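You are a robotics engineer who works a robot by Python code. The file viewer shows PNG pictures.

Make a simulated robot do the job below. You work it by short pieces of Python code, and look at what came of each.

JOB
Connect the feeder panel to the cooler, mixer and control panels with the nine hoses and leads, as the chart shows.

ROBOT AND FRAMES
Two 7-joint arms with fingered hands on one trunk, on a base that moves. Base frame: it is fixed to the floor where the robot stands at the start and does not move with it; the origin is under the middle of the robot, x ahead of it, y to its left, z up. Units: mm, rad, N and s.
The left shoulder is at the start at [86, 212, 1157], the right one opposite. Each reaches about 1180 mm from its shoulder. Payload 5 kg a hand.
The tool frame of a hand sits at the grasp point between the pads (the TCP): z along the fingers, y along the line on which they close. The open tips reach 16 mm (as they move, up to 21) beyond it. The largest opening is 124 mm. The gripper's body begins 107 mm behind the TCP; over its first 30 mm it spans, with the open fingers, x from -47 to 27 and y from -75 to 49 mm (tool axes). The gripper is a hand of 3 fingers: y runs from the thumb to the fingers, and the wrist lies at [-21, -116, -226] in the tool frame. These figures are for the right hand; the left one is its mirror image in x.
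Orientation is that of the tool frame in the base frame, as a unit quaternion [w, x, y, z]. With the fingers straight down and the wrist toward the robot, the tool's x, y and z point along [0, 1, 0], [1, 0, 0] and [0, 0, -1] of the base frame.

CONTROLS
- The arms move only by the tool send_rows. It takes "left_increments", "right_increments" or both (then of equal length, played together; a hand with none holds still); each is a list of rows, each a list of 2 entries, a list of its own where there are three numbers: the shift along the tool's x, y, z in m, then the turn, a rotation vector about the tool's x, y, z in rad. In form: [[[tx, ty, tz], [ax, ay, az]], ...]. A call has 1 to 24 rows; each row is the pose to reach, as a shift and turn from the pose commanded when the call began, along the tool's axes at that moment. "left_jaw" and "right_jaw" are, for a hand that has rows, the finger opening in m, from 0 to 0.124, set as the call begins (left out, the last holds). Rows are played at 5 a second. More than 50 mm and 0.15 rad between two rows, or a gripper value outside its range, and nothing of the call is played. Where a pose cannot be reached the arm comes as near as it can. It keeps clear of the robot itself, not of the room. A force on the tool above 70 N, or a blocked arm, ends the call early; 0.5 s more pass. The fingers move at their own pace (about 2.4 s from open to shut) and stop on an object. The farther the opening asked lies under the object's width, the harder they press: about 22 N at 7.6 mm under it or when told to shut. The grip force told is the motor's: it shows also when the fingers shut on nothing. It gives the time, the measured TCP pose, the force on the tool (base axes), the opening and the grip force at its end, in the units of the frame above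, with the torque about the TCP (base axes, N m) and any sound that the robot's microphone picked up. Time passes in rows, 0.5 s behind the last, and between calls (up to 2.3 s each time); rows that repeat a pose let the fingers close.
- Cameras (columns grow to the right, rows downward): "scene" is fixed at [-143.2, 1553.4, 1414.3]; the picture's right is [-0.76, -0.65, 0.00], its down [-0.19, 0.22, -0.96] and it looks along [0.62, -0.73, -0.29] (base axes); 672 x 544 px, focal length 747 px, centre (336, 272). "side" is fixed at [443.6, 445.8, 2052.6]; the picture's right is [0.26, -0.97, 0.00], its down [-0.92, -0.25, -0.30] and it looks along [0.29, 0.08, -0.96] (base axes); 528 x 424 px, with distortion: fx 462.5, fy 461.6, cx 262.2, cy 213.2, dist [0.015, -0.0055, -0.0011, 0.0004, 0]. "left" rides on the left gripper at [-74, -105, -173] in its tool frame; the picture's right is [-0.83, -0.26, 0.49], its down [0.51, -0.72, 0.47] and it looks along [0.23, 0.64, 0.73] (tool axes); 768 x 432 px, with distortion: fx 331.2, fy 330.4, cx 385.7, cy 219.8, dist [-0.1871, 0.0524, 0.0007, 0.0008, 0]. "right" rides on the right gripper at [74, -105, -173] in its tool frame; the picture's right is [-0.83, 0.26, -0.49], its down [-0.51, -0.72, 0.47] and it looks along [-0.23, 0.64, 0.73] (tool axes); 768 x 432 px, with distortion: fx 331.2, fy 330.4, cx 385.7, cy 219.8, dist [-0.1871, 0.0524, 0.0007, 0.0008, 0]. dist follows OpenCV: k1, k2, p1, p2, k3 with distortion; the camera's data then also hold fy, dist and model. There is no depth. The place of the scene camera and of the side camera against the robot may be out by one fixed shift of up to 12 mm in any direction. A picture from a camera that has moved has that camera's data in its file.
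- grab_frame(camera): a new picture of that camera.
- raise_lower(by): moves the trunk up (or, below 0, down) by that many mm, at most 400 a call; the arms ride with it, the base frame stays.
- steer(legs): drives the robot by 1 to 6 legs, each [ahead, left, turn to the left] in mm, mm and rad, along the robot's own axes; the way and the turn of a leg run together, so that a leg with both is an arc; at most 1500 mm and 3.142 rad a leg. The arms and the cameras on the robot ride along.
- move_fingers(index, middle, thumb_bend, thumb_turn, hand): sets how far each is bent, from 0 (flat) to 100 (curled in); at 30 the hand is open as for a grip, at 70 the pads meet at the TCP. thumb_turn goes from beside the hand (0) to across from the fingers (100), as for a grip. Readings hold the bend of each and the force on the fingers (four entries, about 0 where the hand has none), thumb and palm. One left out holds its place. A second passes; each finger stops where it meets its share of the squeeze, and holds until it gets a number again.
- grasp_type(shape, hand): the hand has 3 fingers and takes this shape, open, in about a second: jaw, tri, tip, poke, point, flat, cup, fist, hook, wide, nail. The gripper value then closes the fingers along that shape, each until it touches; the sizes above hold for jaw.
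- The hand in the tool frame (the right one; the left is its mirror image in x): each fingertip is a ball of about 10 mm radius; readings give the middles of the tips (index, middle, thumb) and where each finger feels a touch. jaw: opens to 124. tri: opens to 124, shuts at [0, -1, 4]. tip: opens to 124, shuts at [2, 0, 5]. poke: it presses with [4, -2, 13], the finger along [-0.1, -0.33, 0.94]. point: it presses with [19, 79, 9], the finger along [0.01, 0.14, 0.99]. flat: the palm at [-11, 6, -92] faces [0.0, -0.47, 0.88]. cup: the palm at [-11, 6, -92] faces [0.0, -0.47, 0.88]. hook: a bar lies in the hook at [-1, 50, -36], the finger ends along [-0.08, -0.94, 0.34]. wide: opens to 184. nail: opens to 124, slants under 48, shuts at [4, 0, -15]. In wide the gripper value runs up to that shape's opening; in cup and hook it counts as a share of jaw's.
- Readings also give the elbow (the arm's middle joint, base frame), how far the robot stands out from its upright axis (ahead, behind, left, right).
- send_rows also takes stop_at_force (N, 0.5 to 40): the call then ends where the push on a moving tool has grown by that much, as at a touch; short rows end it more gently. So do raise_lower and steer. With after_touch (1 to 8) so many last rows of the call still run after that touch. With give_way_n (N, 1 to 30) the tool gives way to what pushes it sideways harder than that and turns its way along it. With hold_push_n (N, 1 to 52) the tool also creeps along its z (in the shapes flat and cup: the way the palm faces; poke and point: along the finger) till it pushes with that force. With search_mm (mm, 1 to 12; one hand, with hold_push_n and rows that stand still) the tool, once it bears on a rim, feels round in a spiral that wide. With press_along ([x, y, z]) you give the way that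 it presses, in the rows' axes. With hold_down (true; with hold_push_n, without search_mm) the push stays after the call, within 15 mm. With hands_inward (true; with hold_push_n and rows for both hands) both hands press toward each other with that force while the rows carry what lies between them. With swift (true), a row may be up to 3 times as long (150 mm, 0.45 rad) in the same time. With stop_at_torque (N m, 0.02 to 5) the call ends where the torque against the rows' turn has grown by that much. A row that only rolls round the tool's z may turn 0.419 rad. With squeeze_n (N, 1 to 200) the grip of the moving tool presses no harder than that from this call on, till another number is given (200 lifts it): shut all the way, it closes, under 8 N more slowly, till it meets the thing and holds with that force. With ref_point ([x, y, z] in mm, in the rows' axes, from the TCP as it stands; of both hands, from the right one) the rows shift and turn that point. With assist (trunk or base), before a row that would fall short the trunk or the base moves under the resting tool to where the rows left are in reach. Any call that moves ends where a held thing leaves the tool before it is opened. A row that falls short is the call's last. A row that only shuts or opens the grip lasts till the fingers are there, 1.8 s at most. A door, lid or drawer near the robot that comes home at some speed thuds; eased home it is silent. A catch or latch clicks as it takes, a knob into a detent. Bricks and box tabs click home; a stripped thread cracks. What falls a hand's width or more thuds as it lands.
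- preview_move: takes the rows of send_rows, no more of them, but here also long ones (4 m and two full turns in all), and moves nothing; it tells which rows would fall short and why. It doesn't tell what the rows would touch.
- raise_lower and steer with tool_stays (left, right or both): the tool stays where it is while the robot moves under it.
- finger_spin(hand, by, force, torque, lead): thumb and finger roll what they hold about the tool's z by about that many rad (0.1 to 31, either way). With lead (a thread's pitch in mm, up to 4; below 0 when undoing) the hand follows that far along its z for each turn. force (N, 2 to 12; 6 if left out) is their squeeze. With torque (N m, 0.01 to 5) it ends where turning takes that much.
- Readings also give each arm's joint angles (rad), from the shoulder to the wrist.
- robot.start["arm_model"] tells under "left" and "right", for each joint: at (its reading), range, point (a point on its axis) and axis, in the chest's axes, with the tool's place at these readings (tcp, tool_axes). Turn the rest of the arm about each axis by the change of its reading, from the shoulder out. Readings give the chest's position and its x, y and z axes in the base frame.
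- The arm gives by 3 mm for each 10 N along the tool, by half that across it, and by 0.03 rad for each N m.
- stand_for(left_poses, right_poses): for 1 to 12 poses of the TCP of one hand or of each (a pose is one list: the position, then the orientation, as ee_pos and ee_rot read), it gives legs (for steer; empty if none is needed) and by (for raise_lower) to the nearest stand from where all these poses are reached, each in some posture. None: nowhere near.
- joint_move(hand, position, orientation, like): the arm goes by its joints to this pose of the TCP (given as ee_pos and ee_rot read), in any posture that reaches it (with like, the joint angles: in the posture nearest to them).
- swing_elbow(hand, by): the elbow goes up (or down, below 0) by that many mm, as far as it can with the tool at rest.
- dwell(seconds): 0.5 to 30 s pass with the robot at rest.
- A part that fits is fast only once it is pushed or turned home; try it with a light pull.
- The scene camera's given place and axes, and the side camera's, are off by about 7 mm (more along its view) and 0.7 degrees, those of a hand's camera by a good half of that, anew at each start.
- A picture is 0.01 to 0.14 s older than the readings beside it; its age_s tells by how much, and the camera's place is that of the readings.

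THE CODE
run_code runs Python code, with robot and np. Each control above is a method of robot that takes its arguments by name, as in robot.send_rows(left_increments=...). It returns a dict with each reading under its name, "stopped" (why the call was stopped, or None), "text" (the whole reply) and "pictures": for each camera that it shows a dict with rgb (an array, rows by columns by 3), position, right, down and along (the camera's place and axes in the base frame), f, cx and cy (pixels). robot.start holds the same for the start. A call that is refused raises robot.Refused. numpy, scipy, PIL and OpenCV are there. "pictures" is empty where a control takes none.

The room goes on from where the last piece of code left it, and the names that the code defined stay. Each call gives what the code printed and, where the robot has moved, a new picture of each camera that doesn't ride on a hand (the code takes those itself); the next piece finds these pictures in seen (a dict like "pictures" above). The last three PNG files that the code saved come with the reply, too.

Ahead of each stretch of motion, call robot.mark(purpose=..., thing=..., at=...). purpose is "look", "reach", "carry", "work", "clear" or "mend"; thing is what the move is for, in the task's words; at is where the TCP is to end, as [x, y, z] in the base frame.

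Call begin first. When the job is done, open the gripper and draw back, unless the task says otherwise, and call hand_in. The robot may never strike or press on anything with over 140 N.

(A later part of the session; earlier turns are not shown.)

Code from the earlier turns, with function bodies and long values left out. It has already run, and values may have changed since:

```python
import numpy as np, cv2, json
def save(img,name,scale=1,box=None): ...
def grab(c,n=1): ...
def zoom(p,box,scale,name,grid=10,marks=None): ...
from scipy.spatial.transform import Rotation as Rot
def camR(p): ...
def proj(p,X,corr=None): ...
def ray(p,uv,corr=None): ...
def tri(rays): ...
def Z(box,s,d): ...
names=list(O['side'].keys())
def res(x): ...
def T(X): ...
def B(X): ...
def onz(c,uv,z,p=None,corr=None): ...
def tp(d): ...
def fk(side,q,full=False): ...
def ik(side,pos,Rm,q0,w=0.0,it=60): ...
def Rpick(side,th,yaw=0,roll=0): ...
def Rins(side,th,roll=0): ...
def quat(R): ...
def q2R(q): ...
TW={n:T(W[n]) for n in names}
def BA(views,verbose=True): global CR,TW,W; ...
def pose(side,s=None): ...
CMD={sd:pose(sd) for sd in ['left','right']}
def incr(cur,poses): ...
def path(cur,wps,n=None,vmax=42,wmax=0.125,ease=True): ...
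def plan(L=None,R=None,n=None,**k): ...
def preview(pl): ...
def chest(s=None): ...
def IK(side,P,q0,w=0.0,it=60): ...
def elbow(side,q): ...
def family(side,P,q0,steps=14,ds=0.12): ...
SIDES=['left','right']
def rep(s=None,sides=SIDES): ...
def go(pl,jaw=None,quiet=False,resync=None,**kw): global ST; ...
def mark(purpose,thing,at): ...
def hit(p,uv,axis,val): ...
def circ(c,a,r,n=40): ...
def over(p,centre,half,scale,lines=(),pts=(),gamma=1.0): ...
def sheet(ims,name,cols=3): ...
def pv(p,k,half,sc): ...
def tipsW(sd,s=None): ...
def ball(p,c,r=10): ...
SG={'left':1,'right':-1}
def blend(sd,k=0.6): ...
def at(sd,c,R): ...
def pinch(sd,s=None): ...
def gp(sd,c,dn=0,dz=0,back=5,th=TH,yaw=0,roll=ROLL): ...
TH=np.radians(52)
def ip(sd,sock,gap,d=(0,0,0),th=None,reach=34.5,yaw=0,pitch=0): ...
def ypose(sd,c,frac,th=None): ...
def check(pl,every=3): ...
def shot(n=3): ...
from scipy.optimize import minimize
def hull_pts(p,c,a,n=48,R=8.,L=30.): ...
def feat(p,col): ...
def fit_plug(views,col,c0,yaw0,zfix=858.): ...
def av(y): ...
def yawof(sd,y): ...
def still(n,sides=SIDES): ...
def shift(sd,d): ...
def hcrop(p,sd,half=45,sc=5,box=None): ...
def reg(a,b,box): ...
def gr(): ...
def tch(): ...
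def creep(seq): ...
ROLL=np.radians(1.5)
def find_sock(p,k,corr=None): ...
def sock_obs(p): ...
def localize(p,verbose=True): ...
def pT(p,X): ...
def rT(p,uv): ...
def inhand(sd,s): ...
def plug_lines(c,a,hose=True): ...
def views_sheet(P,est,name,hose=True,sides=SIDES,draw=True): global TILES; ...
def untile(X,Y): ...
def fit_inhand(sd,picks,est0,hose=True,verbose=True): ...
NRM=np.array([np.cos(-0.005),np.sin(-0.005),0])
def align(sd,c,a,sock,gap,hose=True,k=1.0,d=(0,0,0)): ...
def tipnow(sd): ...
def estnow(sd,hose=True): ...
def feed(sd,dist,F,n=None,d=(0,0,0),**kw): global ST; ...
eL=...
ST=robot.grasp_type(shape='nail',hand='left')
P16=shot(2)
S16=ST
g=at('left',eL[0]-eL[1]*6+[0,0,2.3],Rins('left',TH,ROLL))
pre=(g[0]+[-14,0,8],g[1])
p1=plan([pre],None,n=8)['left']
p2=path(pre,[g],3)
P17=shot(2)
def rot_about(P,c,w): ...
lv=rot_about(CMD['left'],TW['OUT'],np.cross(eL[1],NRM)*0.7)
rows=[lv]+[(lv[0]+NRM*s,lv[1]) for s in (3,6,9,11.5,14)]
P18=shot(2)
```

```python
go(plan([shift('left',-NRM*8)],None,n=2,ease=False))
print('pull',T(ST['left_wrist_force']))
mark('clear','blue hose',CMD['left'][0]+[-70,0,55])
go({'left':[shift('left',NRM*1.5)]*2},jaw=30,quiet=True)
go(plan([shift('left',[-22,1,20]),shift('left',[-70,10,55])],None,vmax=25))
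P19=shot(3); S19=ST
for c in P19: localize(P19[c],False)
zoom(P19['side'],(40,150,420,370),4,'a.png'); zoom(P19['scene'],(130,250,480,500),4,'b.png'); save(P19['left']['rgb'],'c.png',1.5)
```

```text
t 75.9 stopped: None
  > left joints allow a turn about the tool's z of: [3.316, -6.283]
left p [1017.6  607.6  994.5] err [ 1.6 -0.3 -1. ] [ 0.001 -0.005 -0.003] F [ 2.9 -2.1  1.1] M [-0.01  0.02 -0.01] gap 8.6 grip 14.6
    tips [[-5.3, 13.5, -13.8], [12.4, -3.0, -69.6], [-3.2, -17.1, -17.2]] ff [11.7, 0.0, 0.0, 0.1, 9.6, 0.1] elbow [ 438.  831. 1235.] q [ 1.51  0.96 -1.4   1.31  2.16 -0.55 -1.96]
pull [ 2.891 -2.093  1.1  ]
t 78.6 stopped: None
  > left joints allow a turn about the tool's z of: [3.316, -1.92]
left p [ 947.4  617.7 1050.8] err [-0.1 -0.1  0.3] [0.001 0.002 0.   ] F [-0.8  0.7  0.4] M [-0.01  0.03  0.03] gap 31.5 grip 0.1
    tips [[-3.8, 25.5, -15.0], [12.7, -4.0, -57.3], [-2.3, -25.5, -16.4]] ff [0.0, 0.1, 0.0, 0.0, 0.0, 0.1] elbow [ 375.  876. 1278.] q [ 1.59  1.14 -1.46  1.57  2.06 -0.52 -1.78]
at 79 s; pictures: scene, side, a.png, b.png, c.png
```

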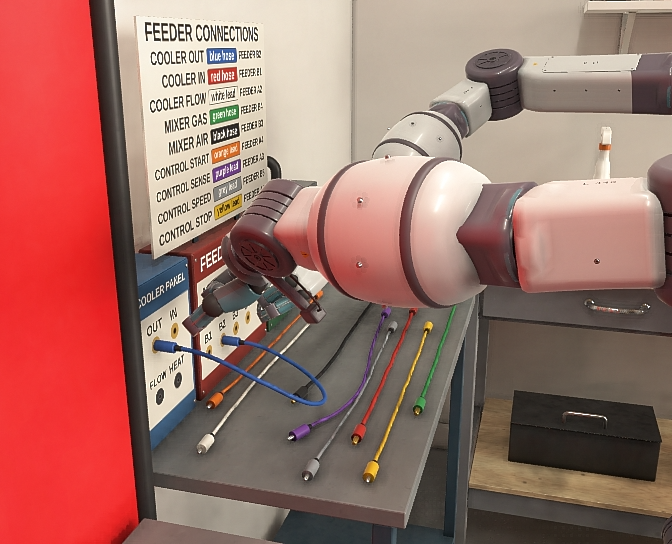

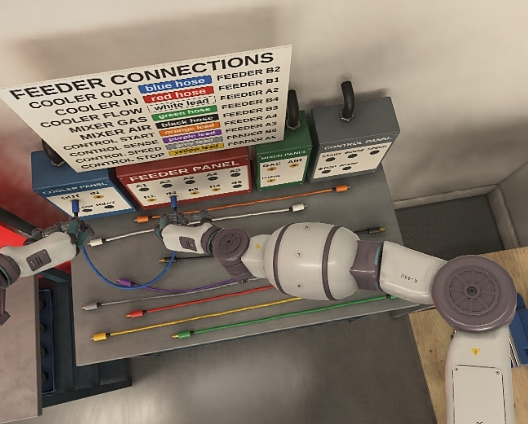

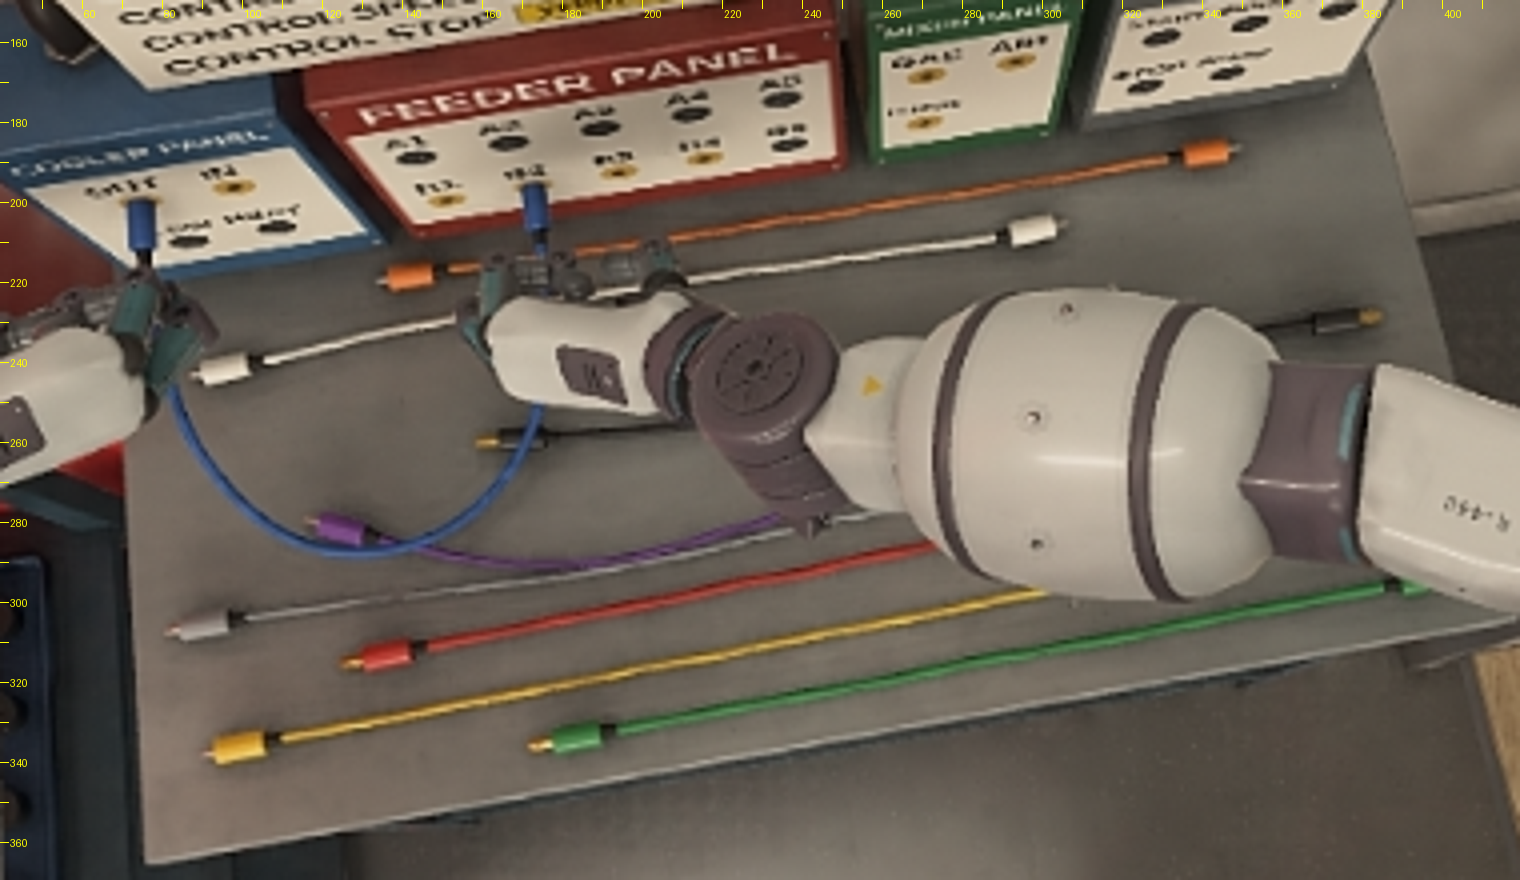

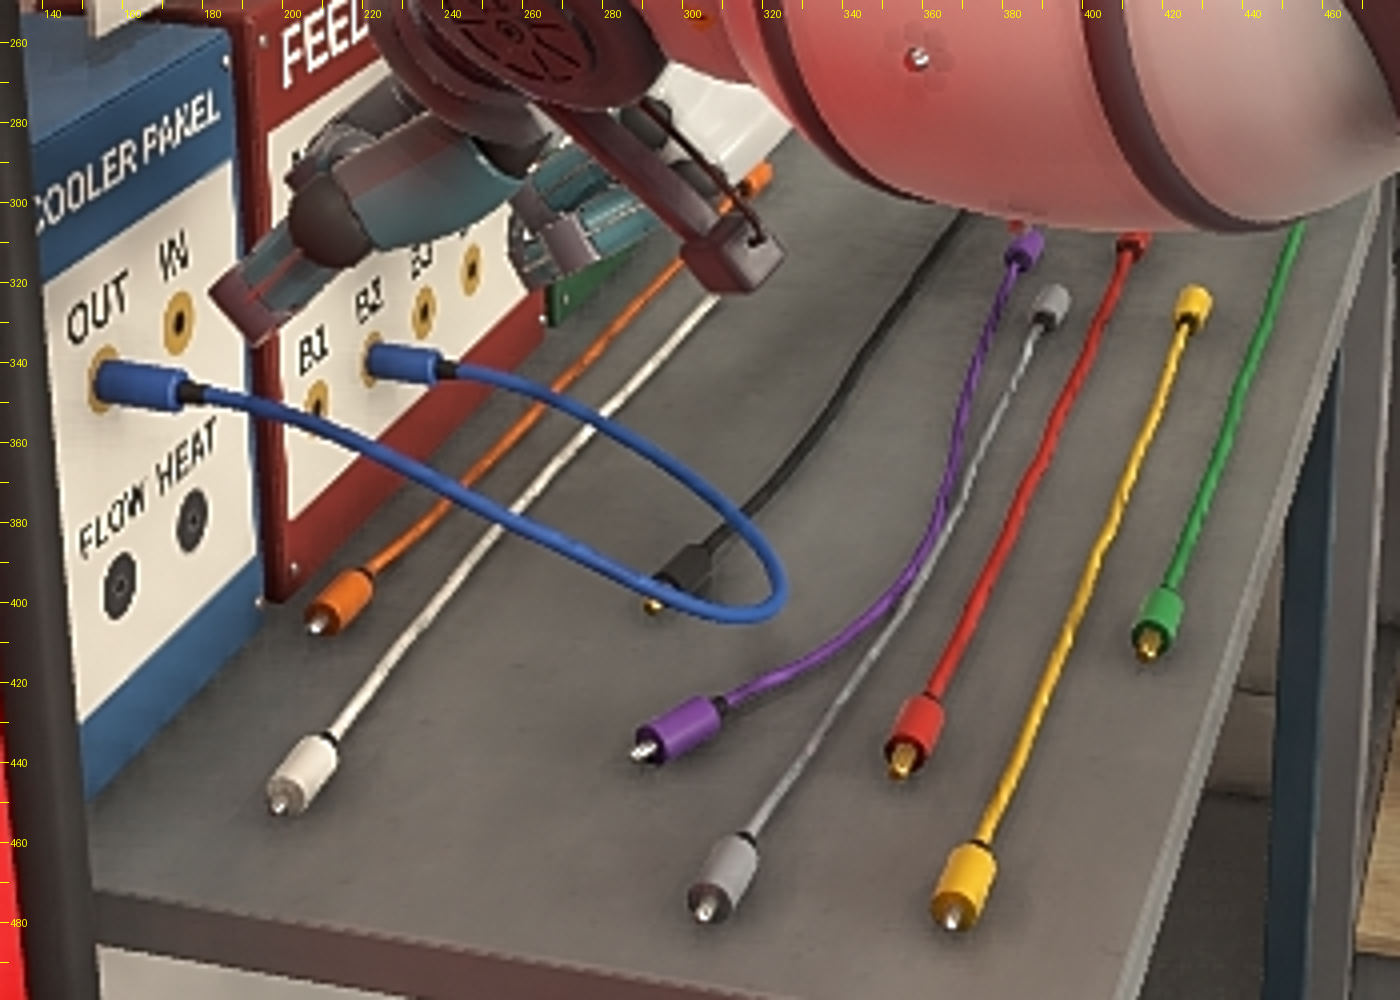

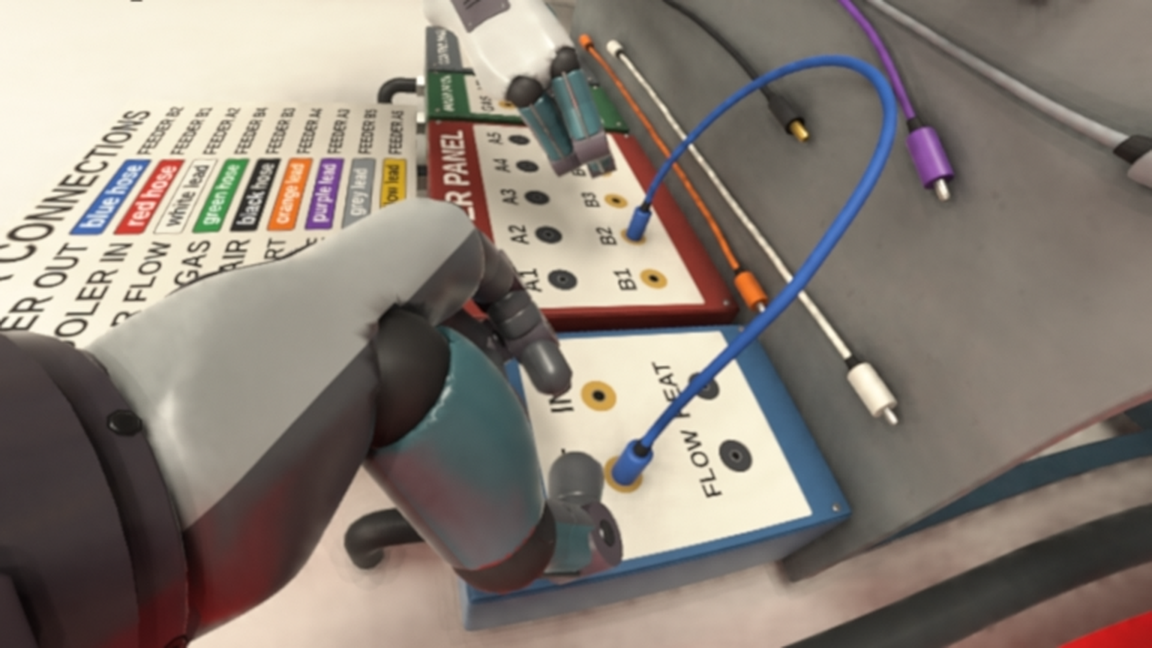

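```python
def toolpts(sd,s,pts):
    p,R=pose(sd,s); pts=np.array(pts,float)*[-SG[sd],1,1]; return pts@R.T+p
def housing(c,R_,h):
    c=np.array(c,float); return [circ(c+[h,0,0],[1,0,0],R_,24),circ(c-[h,0,0],[1,0,0],R_,24)]
def hand_lines(sd,s,G):
    L=[]
    for k,(c,R_,h) in G.items(): L+=[toolpts(sd,s,x) for x in housing(c,R_,h)]
    return L
G=dict(tIP=((3,-48,-24),11.5,12),iDIP=((6,39,-27),9.5,10),iPIP=((9,54,-50),11,11),mPIP=((-15,39,-35),11,11),mDIP=((-14,6,-38),10,10))
def hv(p,sd,s,half,sc): 
    return over(p,toolpts(sd,s,[[0,0,-40]])[0],half,sc,hand_lines(sd,s,G),pts=tipsW(sd,s),gamma=0.6)
sheet([hv(P19['scene'],'left',S19,50,7),hv(P19['left'],'right',S19,50,7),hv(P19['right'],'right',S19,116,3),hv(P19['scene'],'right',S19,50,7)],'a.png',2)
sheet([hv(P19['side'],'right',S19,35,10),hv(P19['side'],'left',S19,35,10),hv(P19['right'],'left',S19,50,7),hv(P16['left'],'right',S16,50,7)],'b.png',2)
```

```text
at 79 s; pictures: a.png, b.png
```

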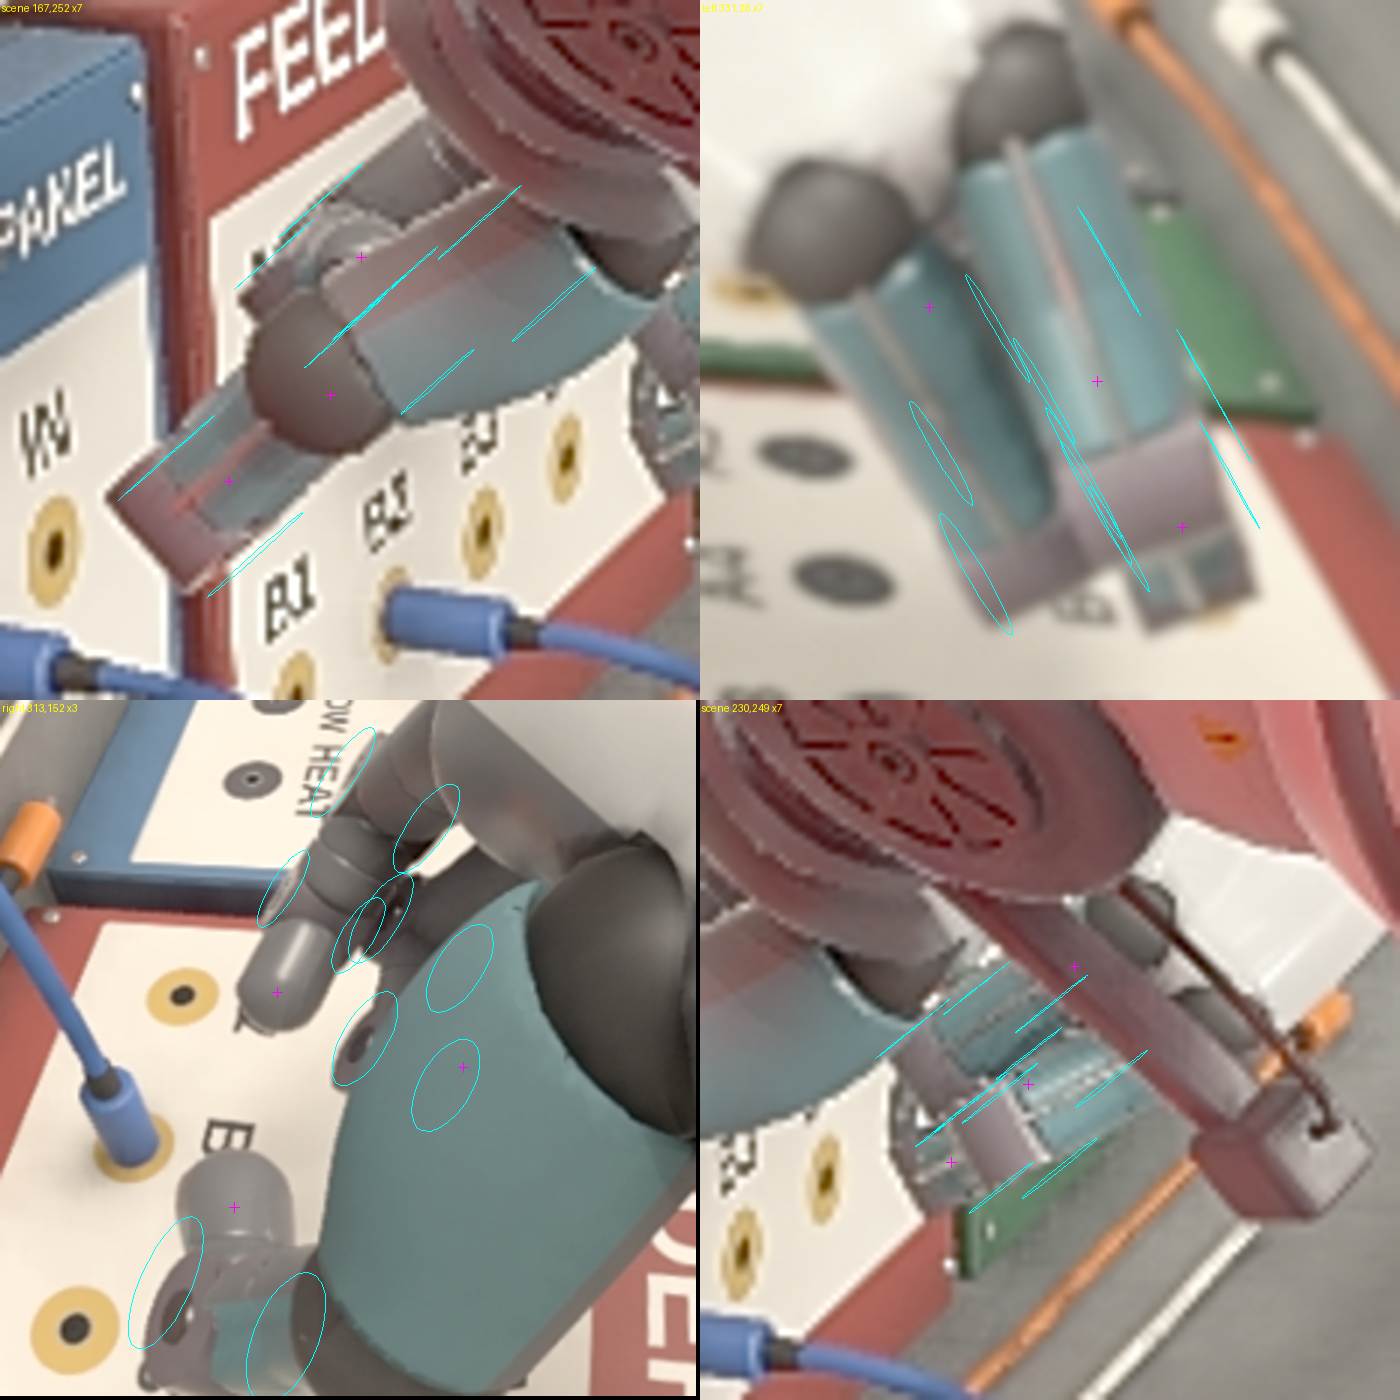

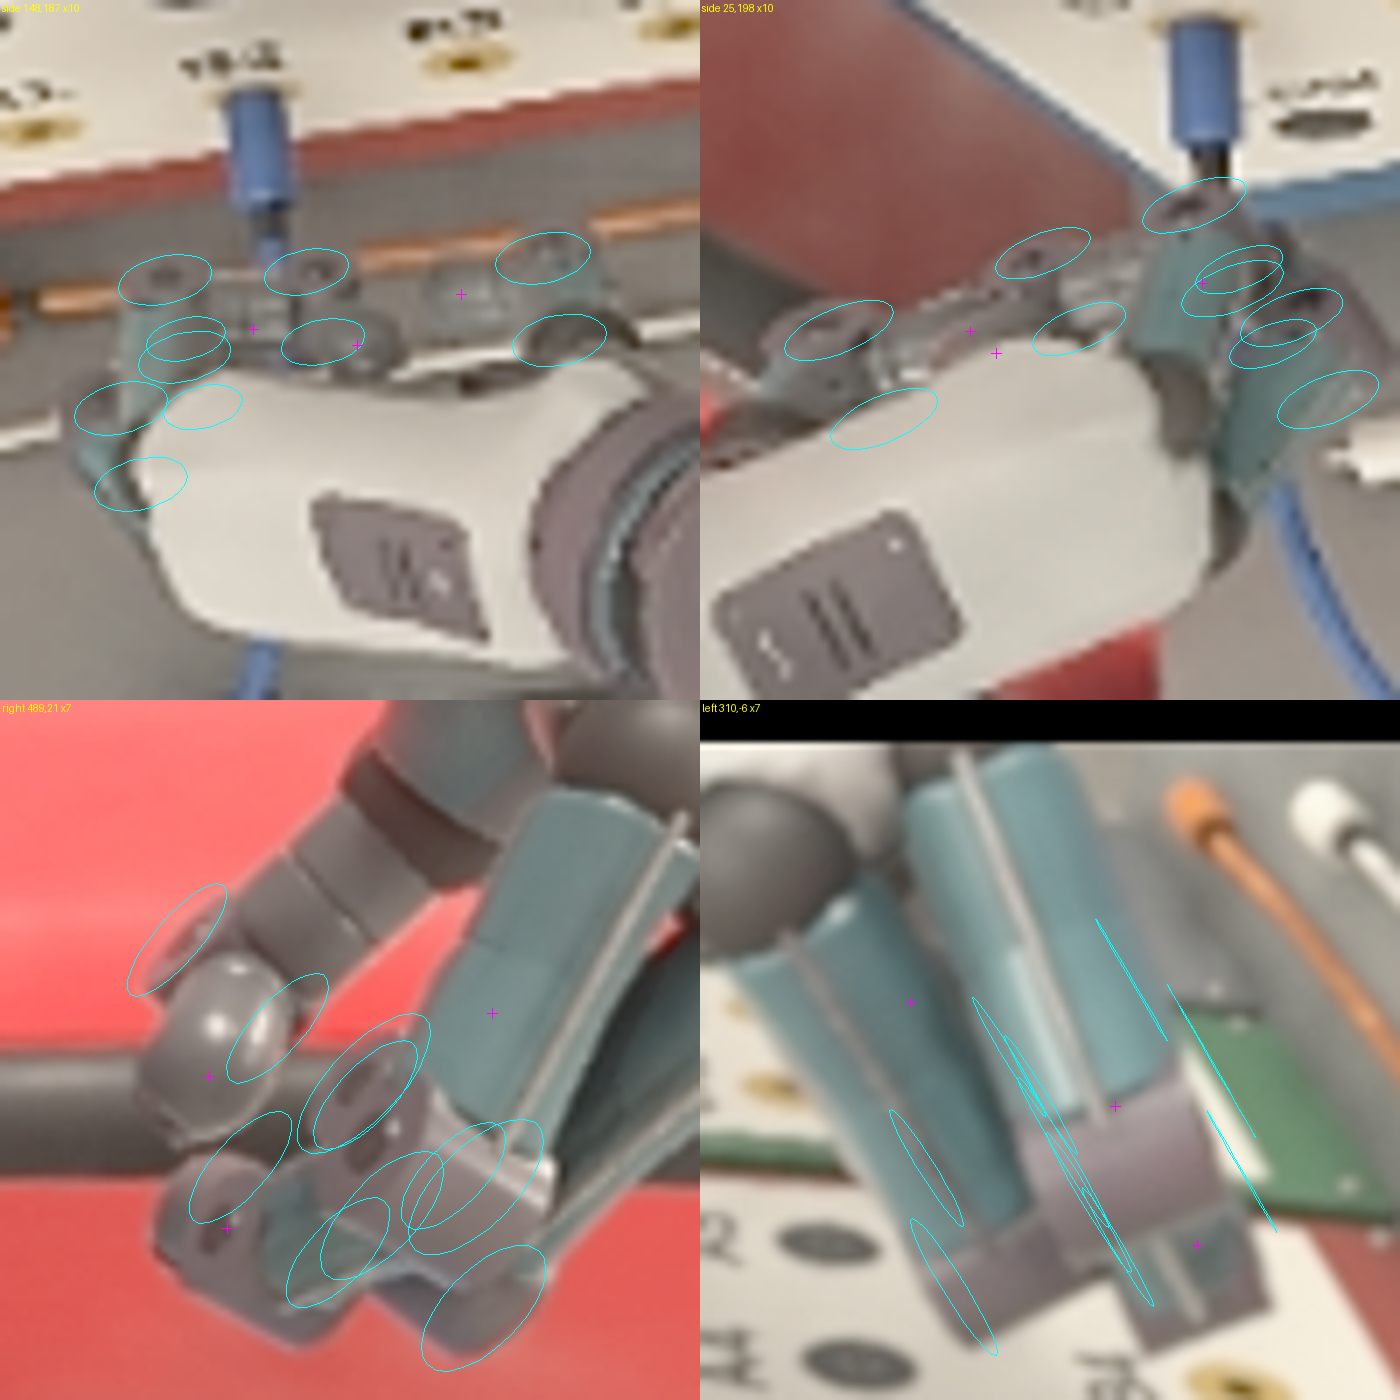

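```python
def rayTool(p,sd,s,uv):
    C,v=rT(p,uv); P_,R=pose(sd,s); m=np.array([-SG[sd],1,1]); return (R.T@(C-P_))*m,(R.T@v)*m
u=lambda x0,y0,sc,X,Y:(x0+X/sc-0.5,y0+Y/sc-0.5)
print('iDIP+',tri([rayTool(P19['right'],'right',S19,u(313,152,3,283,188)),rayTool(P19['right'],'left',S19,u(489,21,7,218,522))]).round(1))
print('iPIP+',tri([rayTool(P19['right'],'right',S19,u(313,152,3,355,65)),rayTool(P19['right'],'left',S19,u(489,21,7,360,432))]).round(1))
print('tIP+',tri([rayTool(P19['right'],'right',S19,u(313,152,3,175,612)),rayTool(P19['right'],'left',S19,u(489,21,7,188,250))]).round(1))
print('tIP-',tri([rayTool(P19['side'],'left',S19,u(25,198,10,122,335)),rayTool(P19['side'],'right',S19,u(145,187,10,555,248)),rayTool(P19['scene'],'left',S19,u(167,252,7,140,468))]).round(1))
print('iMCP',tri([rayTool(P19['left'],'right',S19,u(331,38,7,322,95)),rayTool(P19['right'],'left',S19,u(489,21,7,635,15)),rayTool(P19['side'],'left',S19,u(25,198,10,505,535))]).round(1))
print('mMCP',tri([rayTool(P19['left'],'right',S19,u(331,38,7,128,235)),rayTool(P19['side'],'left',S19,u(25,198,10,465,408))]).round(1))
print('tMCP',tri([rayTool(P19['scene'],'left',S19,u(167,252,7,322,372)),rayTool(P19['right'],'right',S19,u(313,152,3,370,630)),rayTool(P19['side'],'right',S19,u(145,187,10,585,355))]).round(1))
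# blue loop
sidepts=Z((40,150),4,{i:v for i,v in enumerate([(175,390),(200,450),(250,515),(310,548),(370,553),(440,535),(500,485),(530,430),(540,405)])})
scpts=np.array([u(130,250,4,*v) for v in [(210,397),(300,417),(400,462),(500,513),(600,565),(700,608),(750,615),(778,595),(765,555),(720,500),(650,445),(560,392),(480,372)]])
for k,uv in sidepts.items():
    best=[]
    for z in np.arange(860,1005,1.):
        X=hit(P19['side'],uv,2,z); q=pT(P19['scene'],X)
        d=min(np.linalg.norm(q-(a+np.clip((q-a)@(b-a)/((b-a)@(b-a)),0,1)*(b-a))) for a,b in zip(scpts[:-1],scpts[1:])); best.append((d,X))
    ds=np.array([b[0] for b in best]); print(k,[best[i][1].round().tolist() for i in range(1,len(ds)-1) if ds[i]<1 and ds[i]<=ds[i-1] and ds[i]<ds[i+1]])
```

```text
iDIP+ [ 14.1  44.6 -21.2]
iPIP+ [ 17.5  60.8 -47.5]
tIP+ [ 11.2 -51.6 -23.1]
tIP- [-10.2 -48.6 -21.8]
iMCP [ 18.5  36.8 -95.7]
mMCP [-16.3  41.8 -92.4]
tMCP [ -2.8 -51.3 -59.5]
0 [[906.0, 604.0, 980.0]]
1 [[872.0, 598.0, 962.0]]
2 [[833.0, 580.0, 935.0], [824.0, 567.0, 976.0]]
3 [[811.0, 552.0, 913.0], [805.0, 544.0, 943.0]]
4 [[804.0, 520.0, 900.0], [802.0, 517.0, 910.0]]
5 [[810.0, 479.0, 883.0]]
6 [[835.0, 438.0, 886.0]]
7 [[865.0, 413.0, 895.0]]
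8 [[879.0, 404.0, 899.0]]
at 79 s; pictures: none, as the robot has not moved
```

```python
def rod(pa,ta,pb,tb,g,L=497.,N=22,r=3.5,x0=None):
    """ta,tb: unit tangents pointing from each plug into the cord; g=w/EI in 1/mm^3"""
    h=L/N; pa=np.array(pa,float); pb=np.array(pb,float)
    if x0 is None:
        s=np.linspace(0,1,N+1)[:,None]; k=L*1.1
        x0=(2*s**3-3*s**2+1)*pa+(s**3-2*s**2+s)*k*ta+(-2*s**3+3*s**2)*pb-(s**3-s**2)*k*tb
    def E(v):
        X=np.vstack([pa,v.reshape(-1,3),pb]); e=np.diff(X,axis=0); l=np.linalg.norm(e,axis=1); t=e/l[:,None]
        tt=np.vstack([ta,t,-tb]); d=np.diff(tt,axis=0); wgt=np.r_[2,np.ones(N-1),2]/h
        pen=np.minimum(X[:,2]-850-r,0)
        en=0.5*(wgt*(d**2).sum(1)).sum()+g*h*X[:,2].sum()+0.5*2e-3*((l-h)**2).sum()+0.5*1e-4*(pen**2).sum()
        gt=(wgt[:,None]*d)[:-1]-(wgt[:,None]*d)[1:]
        ge=(gt-t*(gt*t).sum(1)[:,None])/l[:,None]+2e-3*(l-h)[:,None]*t
        G_=np.zeros_like(X); G_[1:]+=ge; G_[:-1]-=ge; G_[:,2]+=g*h+1e-4*pen
        return en*1e3,G_[1:-1].ravel()*1e3
    v=minimize(E,x0[1:-1].ravel(),jac=True,method='L-BFGS-B',options=dict(maxiter=3000,maxfun=6000,ftol=1e-14,gtol=1e-8)).x
    return np.vstack([pa,v.reshape(-1,3),pb])
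CONN=dict(blue=('OUT','B2'),red=('IN','B1'),white=('FLOW','A2'),green=('B4','GAS'),black=('B3','AIR'),orange=('A4','START'),purple=('A3','SENSE'),grey=('B5','SPEED'),yellow=('A5','STOP'))
HOSE={'blue','red','green','black'}
m=np.array([-1.,0,0])
for g in (0.5e-7,1e-7,1.5e-7,2e-7,3e-7):
    X=rod(TW['OUT']+40*m,m,TW['B2']+40*m,m,g); i=X[:,0].argmin(); print(g,X[i].round(),X[:,2].min().round(),X[3].round(),X[5].round())
```

```text
5e-08 [792. 502. 949.] 921.0 [911. 606. 998.] [868. 596. 991.]
1e-07 [793. 506. 936.] 916.0 [912. 606. 996.] [869. 597. 985.]
1.5e-07 [796. 509. 924.] 908.0 [912. 607. 993.] [870. 598. 980.]
2e-07 [799. 512. 913.] 900.0 [912. 607. 991.] [871. 599. 974.]
3e-07 [807. 518. 893.] 883.0 [913. 607. 987.] [874. 601. 965.]
at 79 s; pictures: none, as the robot has not moved
```

```python
GG={c:(2.8e-7 if c in HOSE else 6e-7) for c in CONN}
LOOP={c:rod(TW[a]+40*m,m,TW[b]+40*m,m,GG[c],r=3.5 if c in HOSE else 2.5) for c,(a,b) in CONN.items()}
def dense(c):
    X=LOOP[c]; a,b=CONN[c]; s=np.linspace(0,len(X)-1,100); D=np.stack([np.interp(s,np.arange(len(X)),X[:,k]) for k in range(3)],1); rr=np.full(100,3.5 if c in HOSE else 2.5)
    pl_=np.array([TW[k]+m*d for k in (a,b) for d in (4,10,16,22,34)]); return np.vstack([D,pl_]),np.r_[rr,[8,8,8,8,4.5]*2]
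HS=[('itip',5,18,-14,8.5),('iDIP',5,38,-21,11),('iPIP',7,55,-46,12),('iprox',13,46,-70,12),('iMCP',18,37,-96,12),('mtip',-13,-4,-62,9),('mDIP',-14,5,-38,11),('mPIP',-15,39,-35,12),('mprox',-16,40,-63,11),('mMCP',-16,42,-92,12),
('ttip',3,-21,-16,10),('tIP',0.5,-46,-21,12.5),('tprox',-1,-49,-41,11),('tMCP',-2,-51,-60,15),('tmeta',5,-43,-90,21),('tbase',12,-33,-120,18)]+[('palm',x,y,z,r_) for x in (-19,10) for y,z,r_ in ((15,-108,16),(-15,-122,18),(-45,-138,20),(-65,-152,22))]+[('flange',-12,-78,-172,38),('wrist',-21,-116,-226,62),('brk',30,-90,-180,10),('brk',52,-98,-178,10),('cam',78,-112,-182,18)]
HP=np.array([h[1:4] for h in HS],float); HR=np.array([h[4] for h in HS],float)
def spheres(sd,P): return (HP*[-SG[sd],1,1])@P[1].T+P[0]
def clash(sd,P,cols,thr=3):
    S=spheres(sd,P); out={}
    for c in cols:
        D,rr=dense(c); d=np.linalg.norm(S[:,None]-D[None],axis=2)-HR[:,None]-rr[None]; i,j=np.unravel_index(d.argmin(),d.shape)
        if d[i,j]<thr: out[c]=(int(round(-d[i,j])),HS[i][0],int(1018-D[j,0]))
    return out
for c in LOOP: X=LOOP[c]; print(c,'bight',X[X[:,0].argmin()].round(),'low',X[:,2].min().round())
ENDS={k:TW[k].copy() for k in names if k[0].islower()}; ENDS['whiteL']=np.array([948,607,858.]); ENDS['blackL']=np.array([872,422,858.]); ENDS['purpleL']=np.array([828,543,858.])
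for c,(a,b) in CONN.items():
    if c=='blue': continue
    oth=[o for o in CONN if o!=c]
    print('==',c)
    for sd,k,e in (('left',a,c+'L'),('right',b,c+'R')):
        print('  ins',k,clash(sd,ip(sd,k,-16,reach=34,d=(0,0,3)),oth))
        print('  pick',e,clash(sd,gp(sd,ENDS[e],0,2.5,back=7,th=TH,roll=0),oth))
```

```text
blue bight [805. 517. 897.] low 886.0
red bight [787. 528. 895.] low 873.0
white bight [828. 471. 860.] low 852.0
green bight [790. 177. 892.] low 876.0
black bight [813. 188. 901.] low 891.0
orange bight [845. 129. 902.] low 902.0
purple bight [886. 129. 948.] low 948.0
grey bight [863.  31. 888.] low 882.0
yellow bight [831. 127. 860.] low 852.0
== red
  ins IN {'blue': (6, 'tIP', 21)}
  pick redL {'blue': (3, 'iPIP', 209)}
  ins B1 {'blue': (6, 'tIP', 22), 'white': (-1, 'tmeta', 87)}
  pick redR {}
== white
  ins FLOW {'blue': (5, 'palm', 102), 'red': (-1, 'mMCP', 69)}
  pick whiteL {'blue': (3, 'cam', 172)}
  ins A2 {'purple': (6, 'tIP', 22)}
  pick whiteR {'green': (-2, 'cam', 163), 'black': (1, 'cam', 181), 'orange': (6, 'brk', 144), 'purple': (21, 'flange', 128), 'yellow': (14, 'flange', 126)}
== green
  ins B4 {'black': (6, 'tIP', 22), 'orange': (12, 'palm', 100), 'purple': (14, 'palm', 101), 'grey': (1, 'iDIP', 23), 'yellow': (-1, 'mMCP', 70)}
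  pick greenL {}
  ins GAS {'black': (6, 'tIP', 23)}
  pick greenR {}
== black
  ins B3 {'blue': (6, 'tIP', 22), 'white': (-1, 'tmeta', 87), 'green': (1, 'iDIP', 22), 'purple': (12, 'palm', 76)}
  pick blackL {'blue': (10, 'mprox', 104)}
  ins AIR {'green': (1, 'iDIP', 23)}
  pick blackR {'grey': (15, 'palm', 146)}
== orange
  ins A4 {'purple': (6, 'tIP', 22), 'yellow': (1, 'iDIP', 23)}
  pick orangeL {'blue': (18, 'palm', 40), 'red': (-1, 'tmeta', 69), 'white': (16, 'flange', 104), 'black': (15, 'cam', 139), 'purple': (6, 'wrist', 94)}
  ins START {'purple': (6, 'tIP', 24)}
  pick orangeR {'green': (22, 'wrist', 133), 'black': (23, 'wrist', 130), 'purple': (17, 'flange', 127), 'grey': (-1, 'cam', 141), 'yellow': (3, 'tmeta', 81)}
== purple
  ins A3 {'white': (6, 'tIP', 22), 'orange': (1, 'iDIP', 22)}
  pick purpleL {'red': (4, 'tprox', 229), 'white': (3, 'itip', 174)}
  ins SENSE {'orange': (1, 'iDIP', 24), 'grey': (6, 'tIP', 24)}
  pick purpleR {'orange': (8, 'mMCP', 159), 'grey': (6, 'iprox', 153), 'yellow': (0, 'iPIP', 156)}
== grey
  ins B5 {'green': (6, 'tIP', 22), 'orange': (10, 'tbase', 107), 'purple': (4, 'tbase', 115), 'yellow': (5, 'palm', 96)}
  pick greyL {'blue': (6, 'palm', 204), 'red': (14, 'palm', 220)}
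  ins SPEED {'purple': (1, 'iDIP', 24)}
  pick greyR {'green': (2, 'palm', 225), 'black': (10, 'mMCP', 196)}
== yellow
  ins A5 {'orange': (6, 'tIP', 22)}
  pick yellowL {}
  ins STOP {'orange': (12, 'palm', 101), 'purple': (14, 'palm', 103)}
  pick yellowR {}
at 79 s; pictures: none, as the robot has not moved
```

```python
def lift(sd,P,c):
    S=spheres(sd,P); D,rr=dense(c); dx=np.linalg.norm(S[:,None,:2]-D[None,:,:2],axis=2); Rr=HR[:,None]+rr[None]
    top=np.where(dx<Rr,S[:,2:3]+np.sqrt(np.maximum(Rr**2-dx**2,0)),-1e9)-D[None,:,2]
    t=top.max(0); dist=1018-D[:,0]; sel=(t>0)&(D[:,2]>P[0][2]+15)
    if not sel.any(): return None
    w=np.where(sel,t/np.maximum(dist-40,8)**3,0); j=w.argmax(); k=np.where(sel,t,-1).argmax()
    return f"F~{3*4600*(1 if c in HOSE else .3)*w[j]:.1f}N lift {t[j]:.0f} at {dist[j]:.0f} ({HS[top[:,j].argmax()][0]}); max {t[k]:.0f} at {dist[k]:.0f}"
for th_ in (52,58,64,70):
    for ro in (-20,0,20,35,50):
        R=Rins('left',np.radians(th_),np.radians(ro)); out=[]
        for back in (34,20):
            P=at('left',TW['FLOW']+[-back,0,0]+R@np.array([np.sin(np.radians(th_)),0,-np.cos(np.radians(th_))])*3,R); out.append(lift('left',P,'blue'))
        S=spheres('left',P); print(th_,ro,out,'cam',S[-1].round(),'wrist',S[-4].round(),'post',round((np.linalg.norm(S[:,:2]-[955,760],axis=1)-HR-14).min()))
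```

```text
52 -20 ['F~3.6N lift 51 at 98 (palm); max 86 at 138', 'F~7.6N lift 46 at 84 (palm); max 93 at 134'] cam [ 822.  696. 1004.] wrist [ 848.  664. 1105.] post 68
52 0 ['F~2.8N lift 23 at 88 (palm); max 37 at 107', 'F~6.6N lift 19 at 74 (palm); max 33 at 93'] cam [822. 719. 970.] wrist [ 848.  723. 1075.] post 37
52 20 ['F~3.3N lift 20 at 84 (palm); max 25 at 98', 'F~9.4N lift 10 at 64 (palm); max 21 at 84'] cam [822. 729. 929.] wrist [ 848.  769. 1026.] post 29
52 35 ['F~6.8N lift 12 at 69 (mMCP); max 21 at 88', 'F~41.2N lift 8 at 54 (mMCP); max 18 at 69'] cam [822. 727. 898.] wrist [848. 790. 981.] post 22
52 50 ['F~0.2N lift 4 at 107 (iMCP); max 4 at 112', None] cam [822. 716. 868.] wrist [848. 799. 932.] post 20
58 -20 ['F~1.9N lift 42 at 107 (palm); max 61 at 130', 'F~3.5N lift 38 at 93 (palm); max 56 at 116'] cam [818. 703. 987.] wrist [ 833.  670. 1089.] post 75
58 0 ['F~1.5N lift 26 at 103 (palm); max 32 at 116', 'F~2.6N lift 22 at 88 (palm); max 28 at 103'] cam [818. 719. 951.] wrist [ 833.  723. 1058.] post 51
58 20 ['F~1.8N lift 15 at 88 (palm); max 23 at 107', 'F~3.7N lift 11 at 74 (palm); max 19 at 88'] cam [818. 723. 911.] wrist [ 833.  763. 1011.] post 40
58 35 ['F~3.2N lift 13 at 79 (mMCP); max 20 at 93', 'F~9.4N lift 10 at 64 (mMCP); max 15 at 79'] cam [818. 716. 882.] wrist [833. 781. 968.] post 34
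58 50 ['F~0.1N lift 4 at 112 (iMCP); max 4 at 116', None] cam [818. 702. 856.] wrist [833. 787. 922.] post 33
64 -20 ['F~1.0N lift 39 at 121 (palm); max 49 at 134', 'F~1.6N lift 36 at 107 (palm); max 46 at 125'] cam [816. 709. 969.] wrist [ 820.  676. 1072.] post 83
64 0 ['F~0.8N lift 21 at 112 (palm); max 26 at 121', 'F~1.2N lift 17 at 98 (palm); max 21 at 112'] cam [816. 719. 932.] wrist [ 820.  723. 1040.] post 64
64 20 ['F~1.0N lift 14 at 98 (palm); max 21 at 112', 'F~1.6N lift 9 at 84 (palm); max 16 at 98'] cam [816. 716. 893.] wrist [820. 757. 994.] post 51
64 35 ['F~1.6N lift 13 at 88 (mMCP); max 16 at 98', 'F~3.1N lift 9 at 74 (mMCP); max 11 at 84'] cam [816. 705. 867.] wrist [820. 770. 953.] post 46
64 50 ['F~0.3N lift 3 at 93 (mMCP); max 3 at 93', 'F~0.1N lift 1 at 79 (mMCP); max 1 at 79'] cam [816. 687. 844.] wrist [820. 773. 910.] post 45
70 -20 ['F~0.6N lift 25 at 121 (palm); max 31 at 138', 'F~0.8N lift 18 at 107 (palm); max 30 at 125'] cam [817. 716. 951.] wrist [ 809.  683. 1054.] post 84
70 0 ['F~0.4N lift 16 at 121 (palm); max 18 at 130', 'F~0.5N lift 11 at 107 (palm); max 14 at 116'] cam [817. 719. 913.] wrist [ 809.  723. 1021.] post 71
70 20 ['F~0.6N lift 15 at 112 (palm); max 17 at 121', 'F~0.7N lift 10 at 98 (palm); max 11 at 107'] cam [817. 710. 875.] wrist [809. 750. 976.] post 60
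70 35 ['F~0.7N lift 10 at 98 (mMCP); max 12 at 103', 'F~0.8N lift 5 at 84 (mMCP); max 6 at 88'] cam [817. 694. 851.] wrist [809. 759. 937.] post 57
70 50 ['F~0.6N lift 8 at 98 (mMCP); max 9 at 103', 'F~0.6N lift 4 at 84 (mMCP); max 5 at 88'] cam [817. 673. 831.] wrist [809. 758. 898.] post 57
at 79 s; pictures: none, as the robot has not moved
```

```python
PL={}
def refit(k,views,c0=None,y0=None):
    if c0 is None: c0=PL[k][0] if k in PL else ENDS[k]
    if y0 is None: y0=PL[k][1] if k in PL else (np.pi/2 if k[-1]=='L' else -np.pi/2)
    PL[k]=fit_plug(views,k[:-1],c0,y0); print(k,PL[k][0].round(1),round(np.degrees(PL[k][1]),1)); return PL[k]
def pview(p,k,half=None,size=384):
    c,y=PL[k]; half=half or {'side':16,'scene':24}.get(p['name'],48)
    return over(p,c,half,size//(2*half),plug_lines(c,av(y),k[:-1] in HOSE),gamma=0.8)
refit('whiteR',[P19['side']],hit(P19['side'],u(40,150,4,1033,231),2,858))
refit('whiteL',[P19['side'],P19['scene'],P19['left']]); refit('orangeR',[P19['side']]); refit('orangeL',[P19['side'],P19['scene']]); refit('blackR',[P19['side']]); refit('blackL',[P19['side'],P19['left']]); refit('purpleL',[P19['side'],P19['left'],P19['scene']],y0=1.2)
sheet([pview(P19['side'],k) for k in PL]+[pview(P19['left'],'whiteL')],'a.png',4)
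for X,Y in ((950,178),(1030,168),(1100,163)): print('orange',hit(P19['side'],u(40,150,4,X,Y),2,853).round())
```

```text
whiteR [950.6  65.8 858. ] -88.1
whiteL [949.9 612.1 858. ] 93.0
orangeR [984.6 -60.7 858. ] -87.7
orangeL [992.2 483.  858. ] 88.2
blackR [ 859.5 -120.5  858. ] -90.4
blackL [867.2 424.5 858. ] 80.6
purpleL [829.5 545.5 858. ] 65.6
orange [999. 114. 853.]
orange [997.  58. 853.]
orange [992.  10. 853.]
at 79 s; pictures: a.png
```

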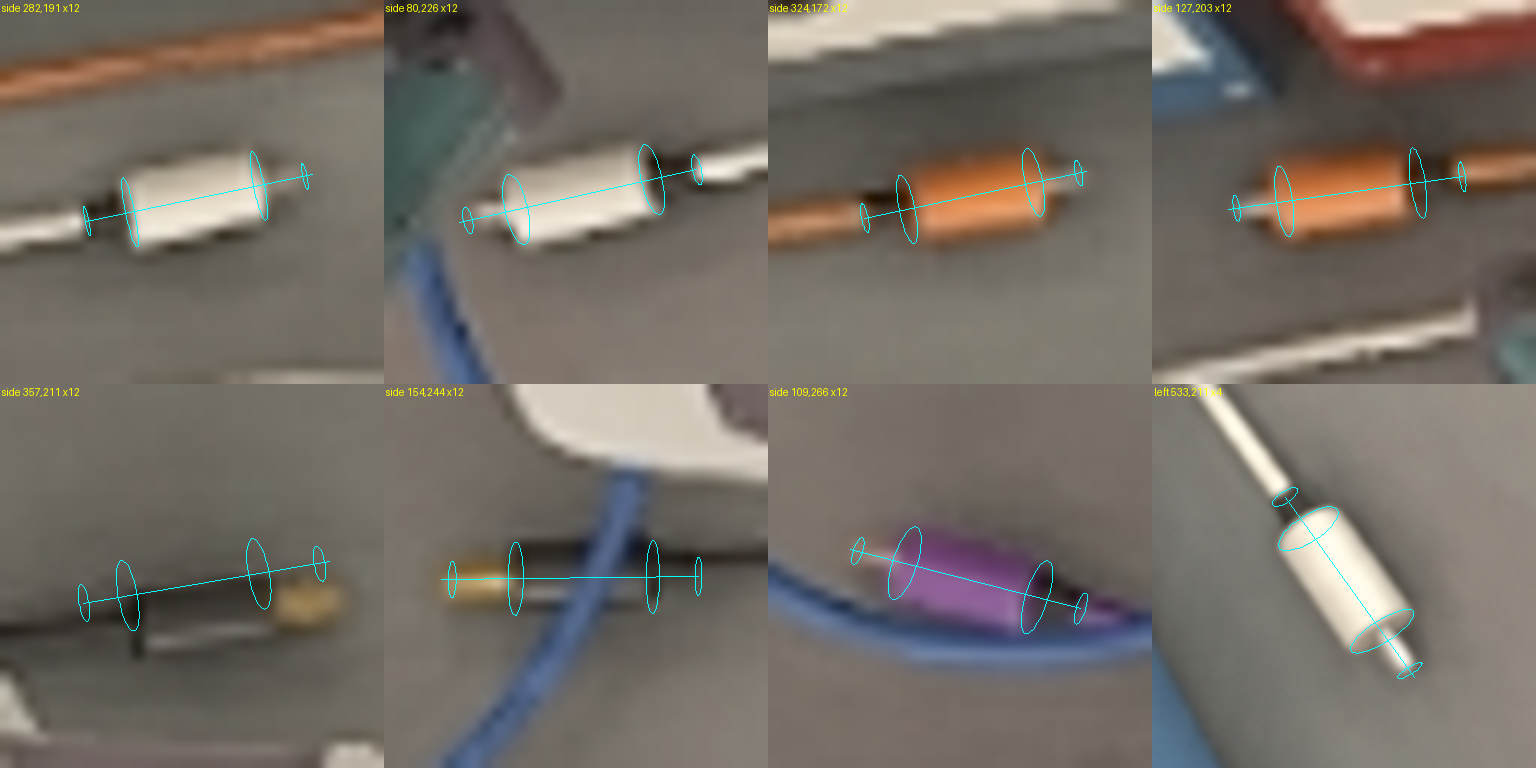

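```python
ROLL=np.radians(1.0); ZP=862.0
def gp(sd,c,dn=0,dz=0,back=7,th=None,yaw=0,roll=None):
    th=TH if th is None else th; roll=ROLL if roll is None else roll
    Ry=Rot.from_euler('z',yaw).as_matrix()
    return at(sd,np.array([c[0],c[1],ZP+dz])+Ry@np.array([dn,-SG[sd]*back,0]),Rpick(sd,th,yaw,roll))
def panel_clear(pl):
    out={}
    for sd,ps in pl.items():
        S=np.array([spheres(sd,P) for P in ps]); out[sd]=dict(panel=round(float((1016-S[:,:,0]-HR).min()),1),table=round(float((S[:,:,2]-HR-850).min()),1),post=round(float((np.linalg.norm(S[:,:,:2]-[955,760],axis=2)-HR-14).min())))
        w={}
        for P in ps:
            for c,v in clash(sd,P,DONE).items():
                if c not in w or v[0]>w[c][0]: w[c]=v
        out[sd].update(w)
    print(out)
DONE=['blue']
for sd in SIDES: blend(sd,0.5)
c,y=PL['whiteR']
pl=plan(None,[ypose('right',[915,220,965],0.55),gp('right',c,-14,38,yaw=np.radians(10))],vmax=38)
check(pl); panel_clear(pl)
mark('reach','white lead',gp('right',c)[0])
go(pl,jaw=24)
Q=shot(2)
for c_ in Q: localize(Q[c_])
refit('whiteR',[Q['right'],P19['side']]); 
sheet([pview(Q['right'],'whiteR',96,768)],'a.png')
```

```text
rows 15 min hand-hand 222 {'right': ([590.0, -152.0, 1227.0], [1.64, 0.47, -1.87, 1.52, 0.34, -1.53, 0.89])}
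{'right': {'panel': 17.6, 'table': 40.6, 'post': 331}}
t 82.0 stopped: None
  > right joints allow a turn about the tool's z of: [0.873, -2.618]
right p [940.5  57.1 894.3] err [0.8 0.7 0.2] [-0.002  0.003  0.004] F [ 0.4 -0.2  0.3] M [-0.01 -0.    0.01] gap 24.9 grip 0.1
    tips [[4.9, 22.0, -14.5], [-13.3, -4.1, -56.9], [3.1, -23.4, -17.4]] ff [0.0, 0.0, 0.0, 0.0, 0.0, 0.0] elbow [ 592. -148. 1234.] q [ 1.65  0.47 -1.89  1.52  0.35 -1.52  0.9 ]
scene ['IN', 'FLOW', 'HEAT', 'B3', 'B4', 'B5'] shift [-0. -0.  0.] [-0.  0.  0.] res 0.12
side ['IN', 'FLOW', 'HEAT', 'A1', 'A2', 'A3', 'A4', 'A5', 'B1', 'B3', 'B4', 'B5', 'GAS', 'AIR', 'PURGE', 'START', 'SENSE', 'SPEED', 'STOP', 'SPARE'] shift [-0.  -0.  -0.1] [-0. -0.  0.] res 0.25
left ['IN', 'FLOW', 'A1', 'A2', 'A3', 'A4', 'A5', 'B1', 'B3', 'B4', 'B5', 'GAS', 'AIR', 'PURGE', 'START', 'SENSE', 'SPEED'] shift [-0.7 -1.  -0. ] [-0.     0.    -0.001] res 0.17
whiteR [951.3  65.9 858. ] -88.1
at 82 s; pictures: scene, side, a.png
```

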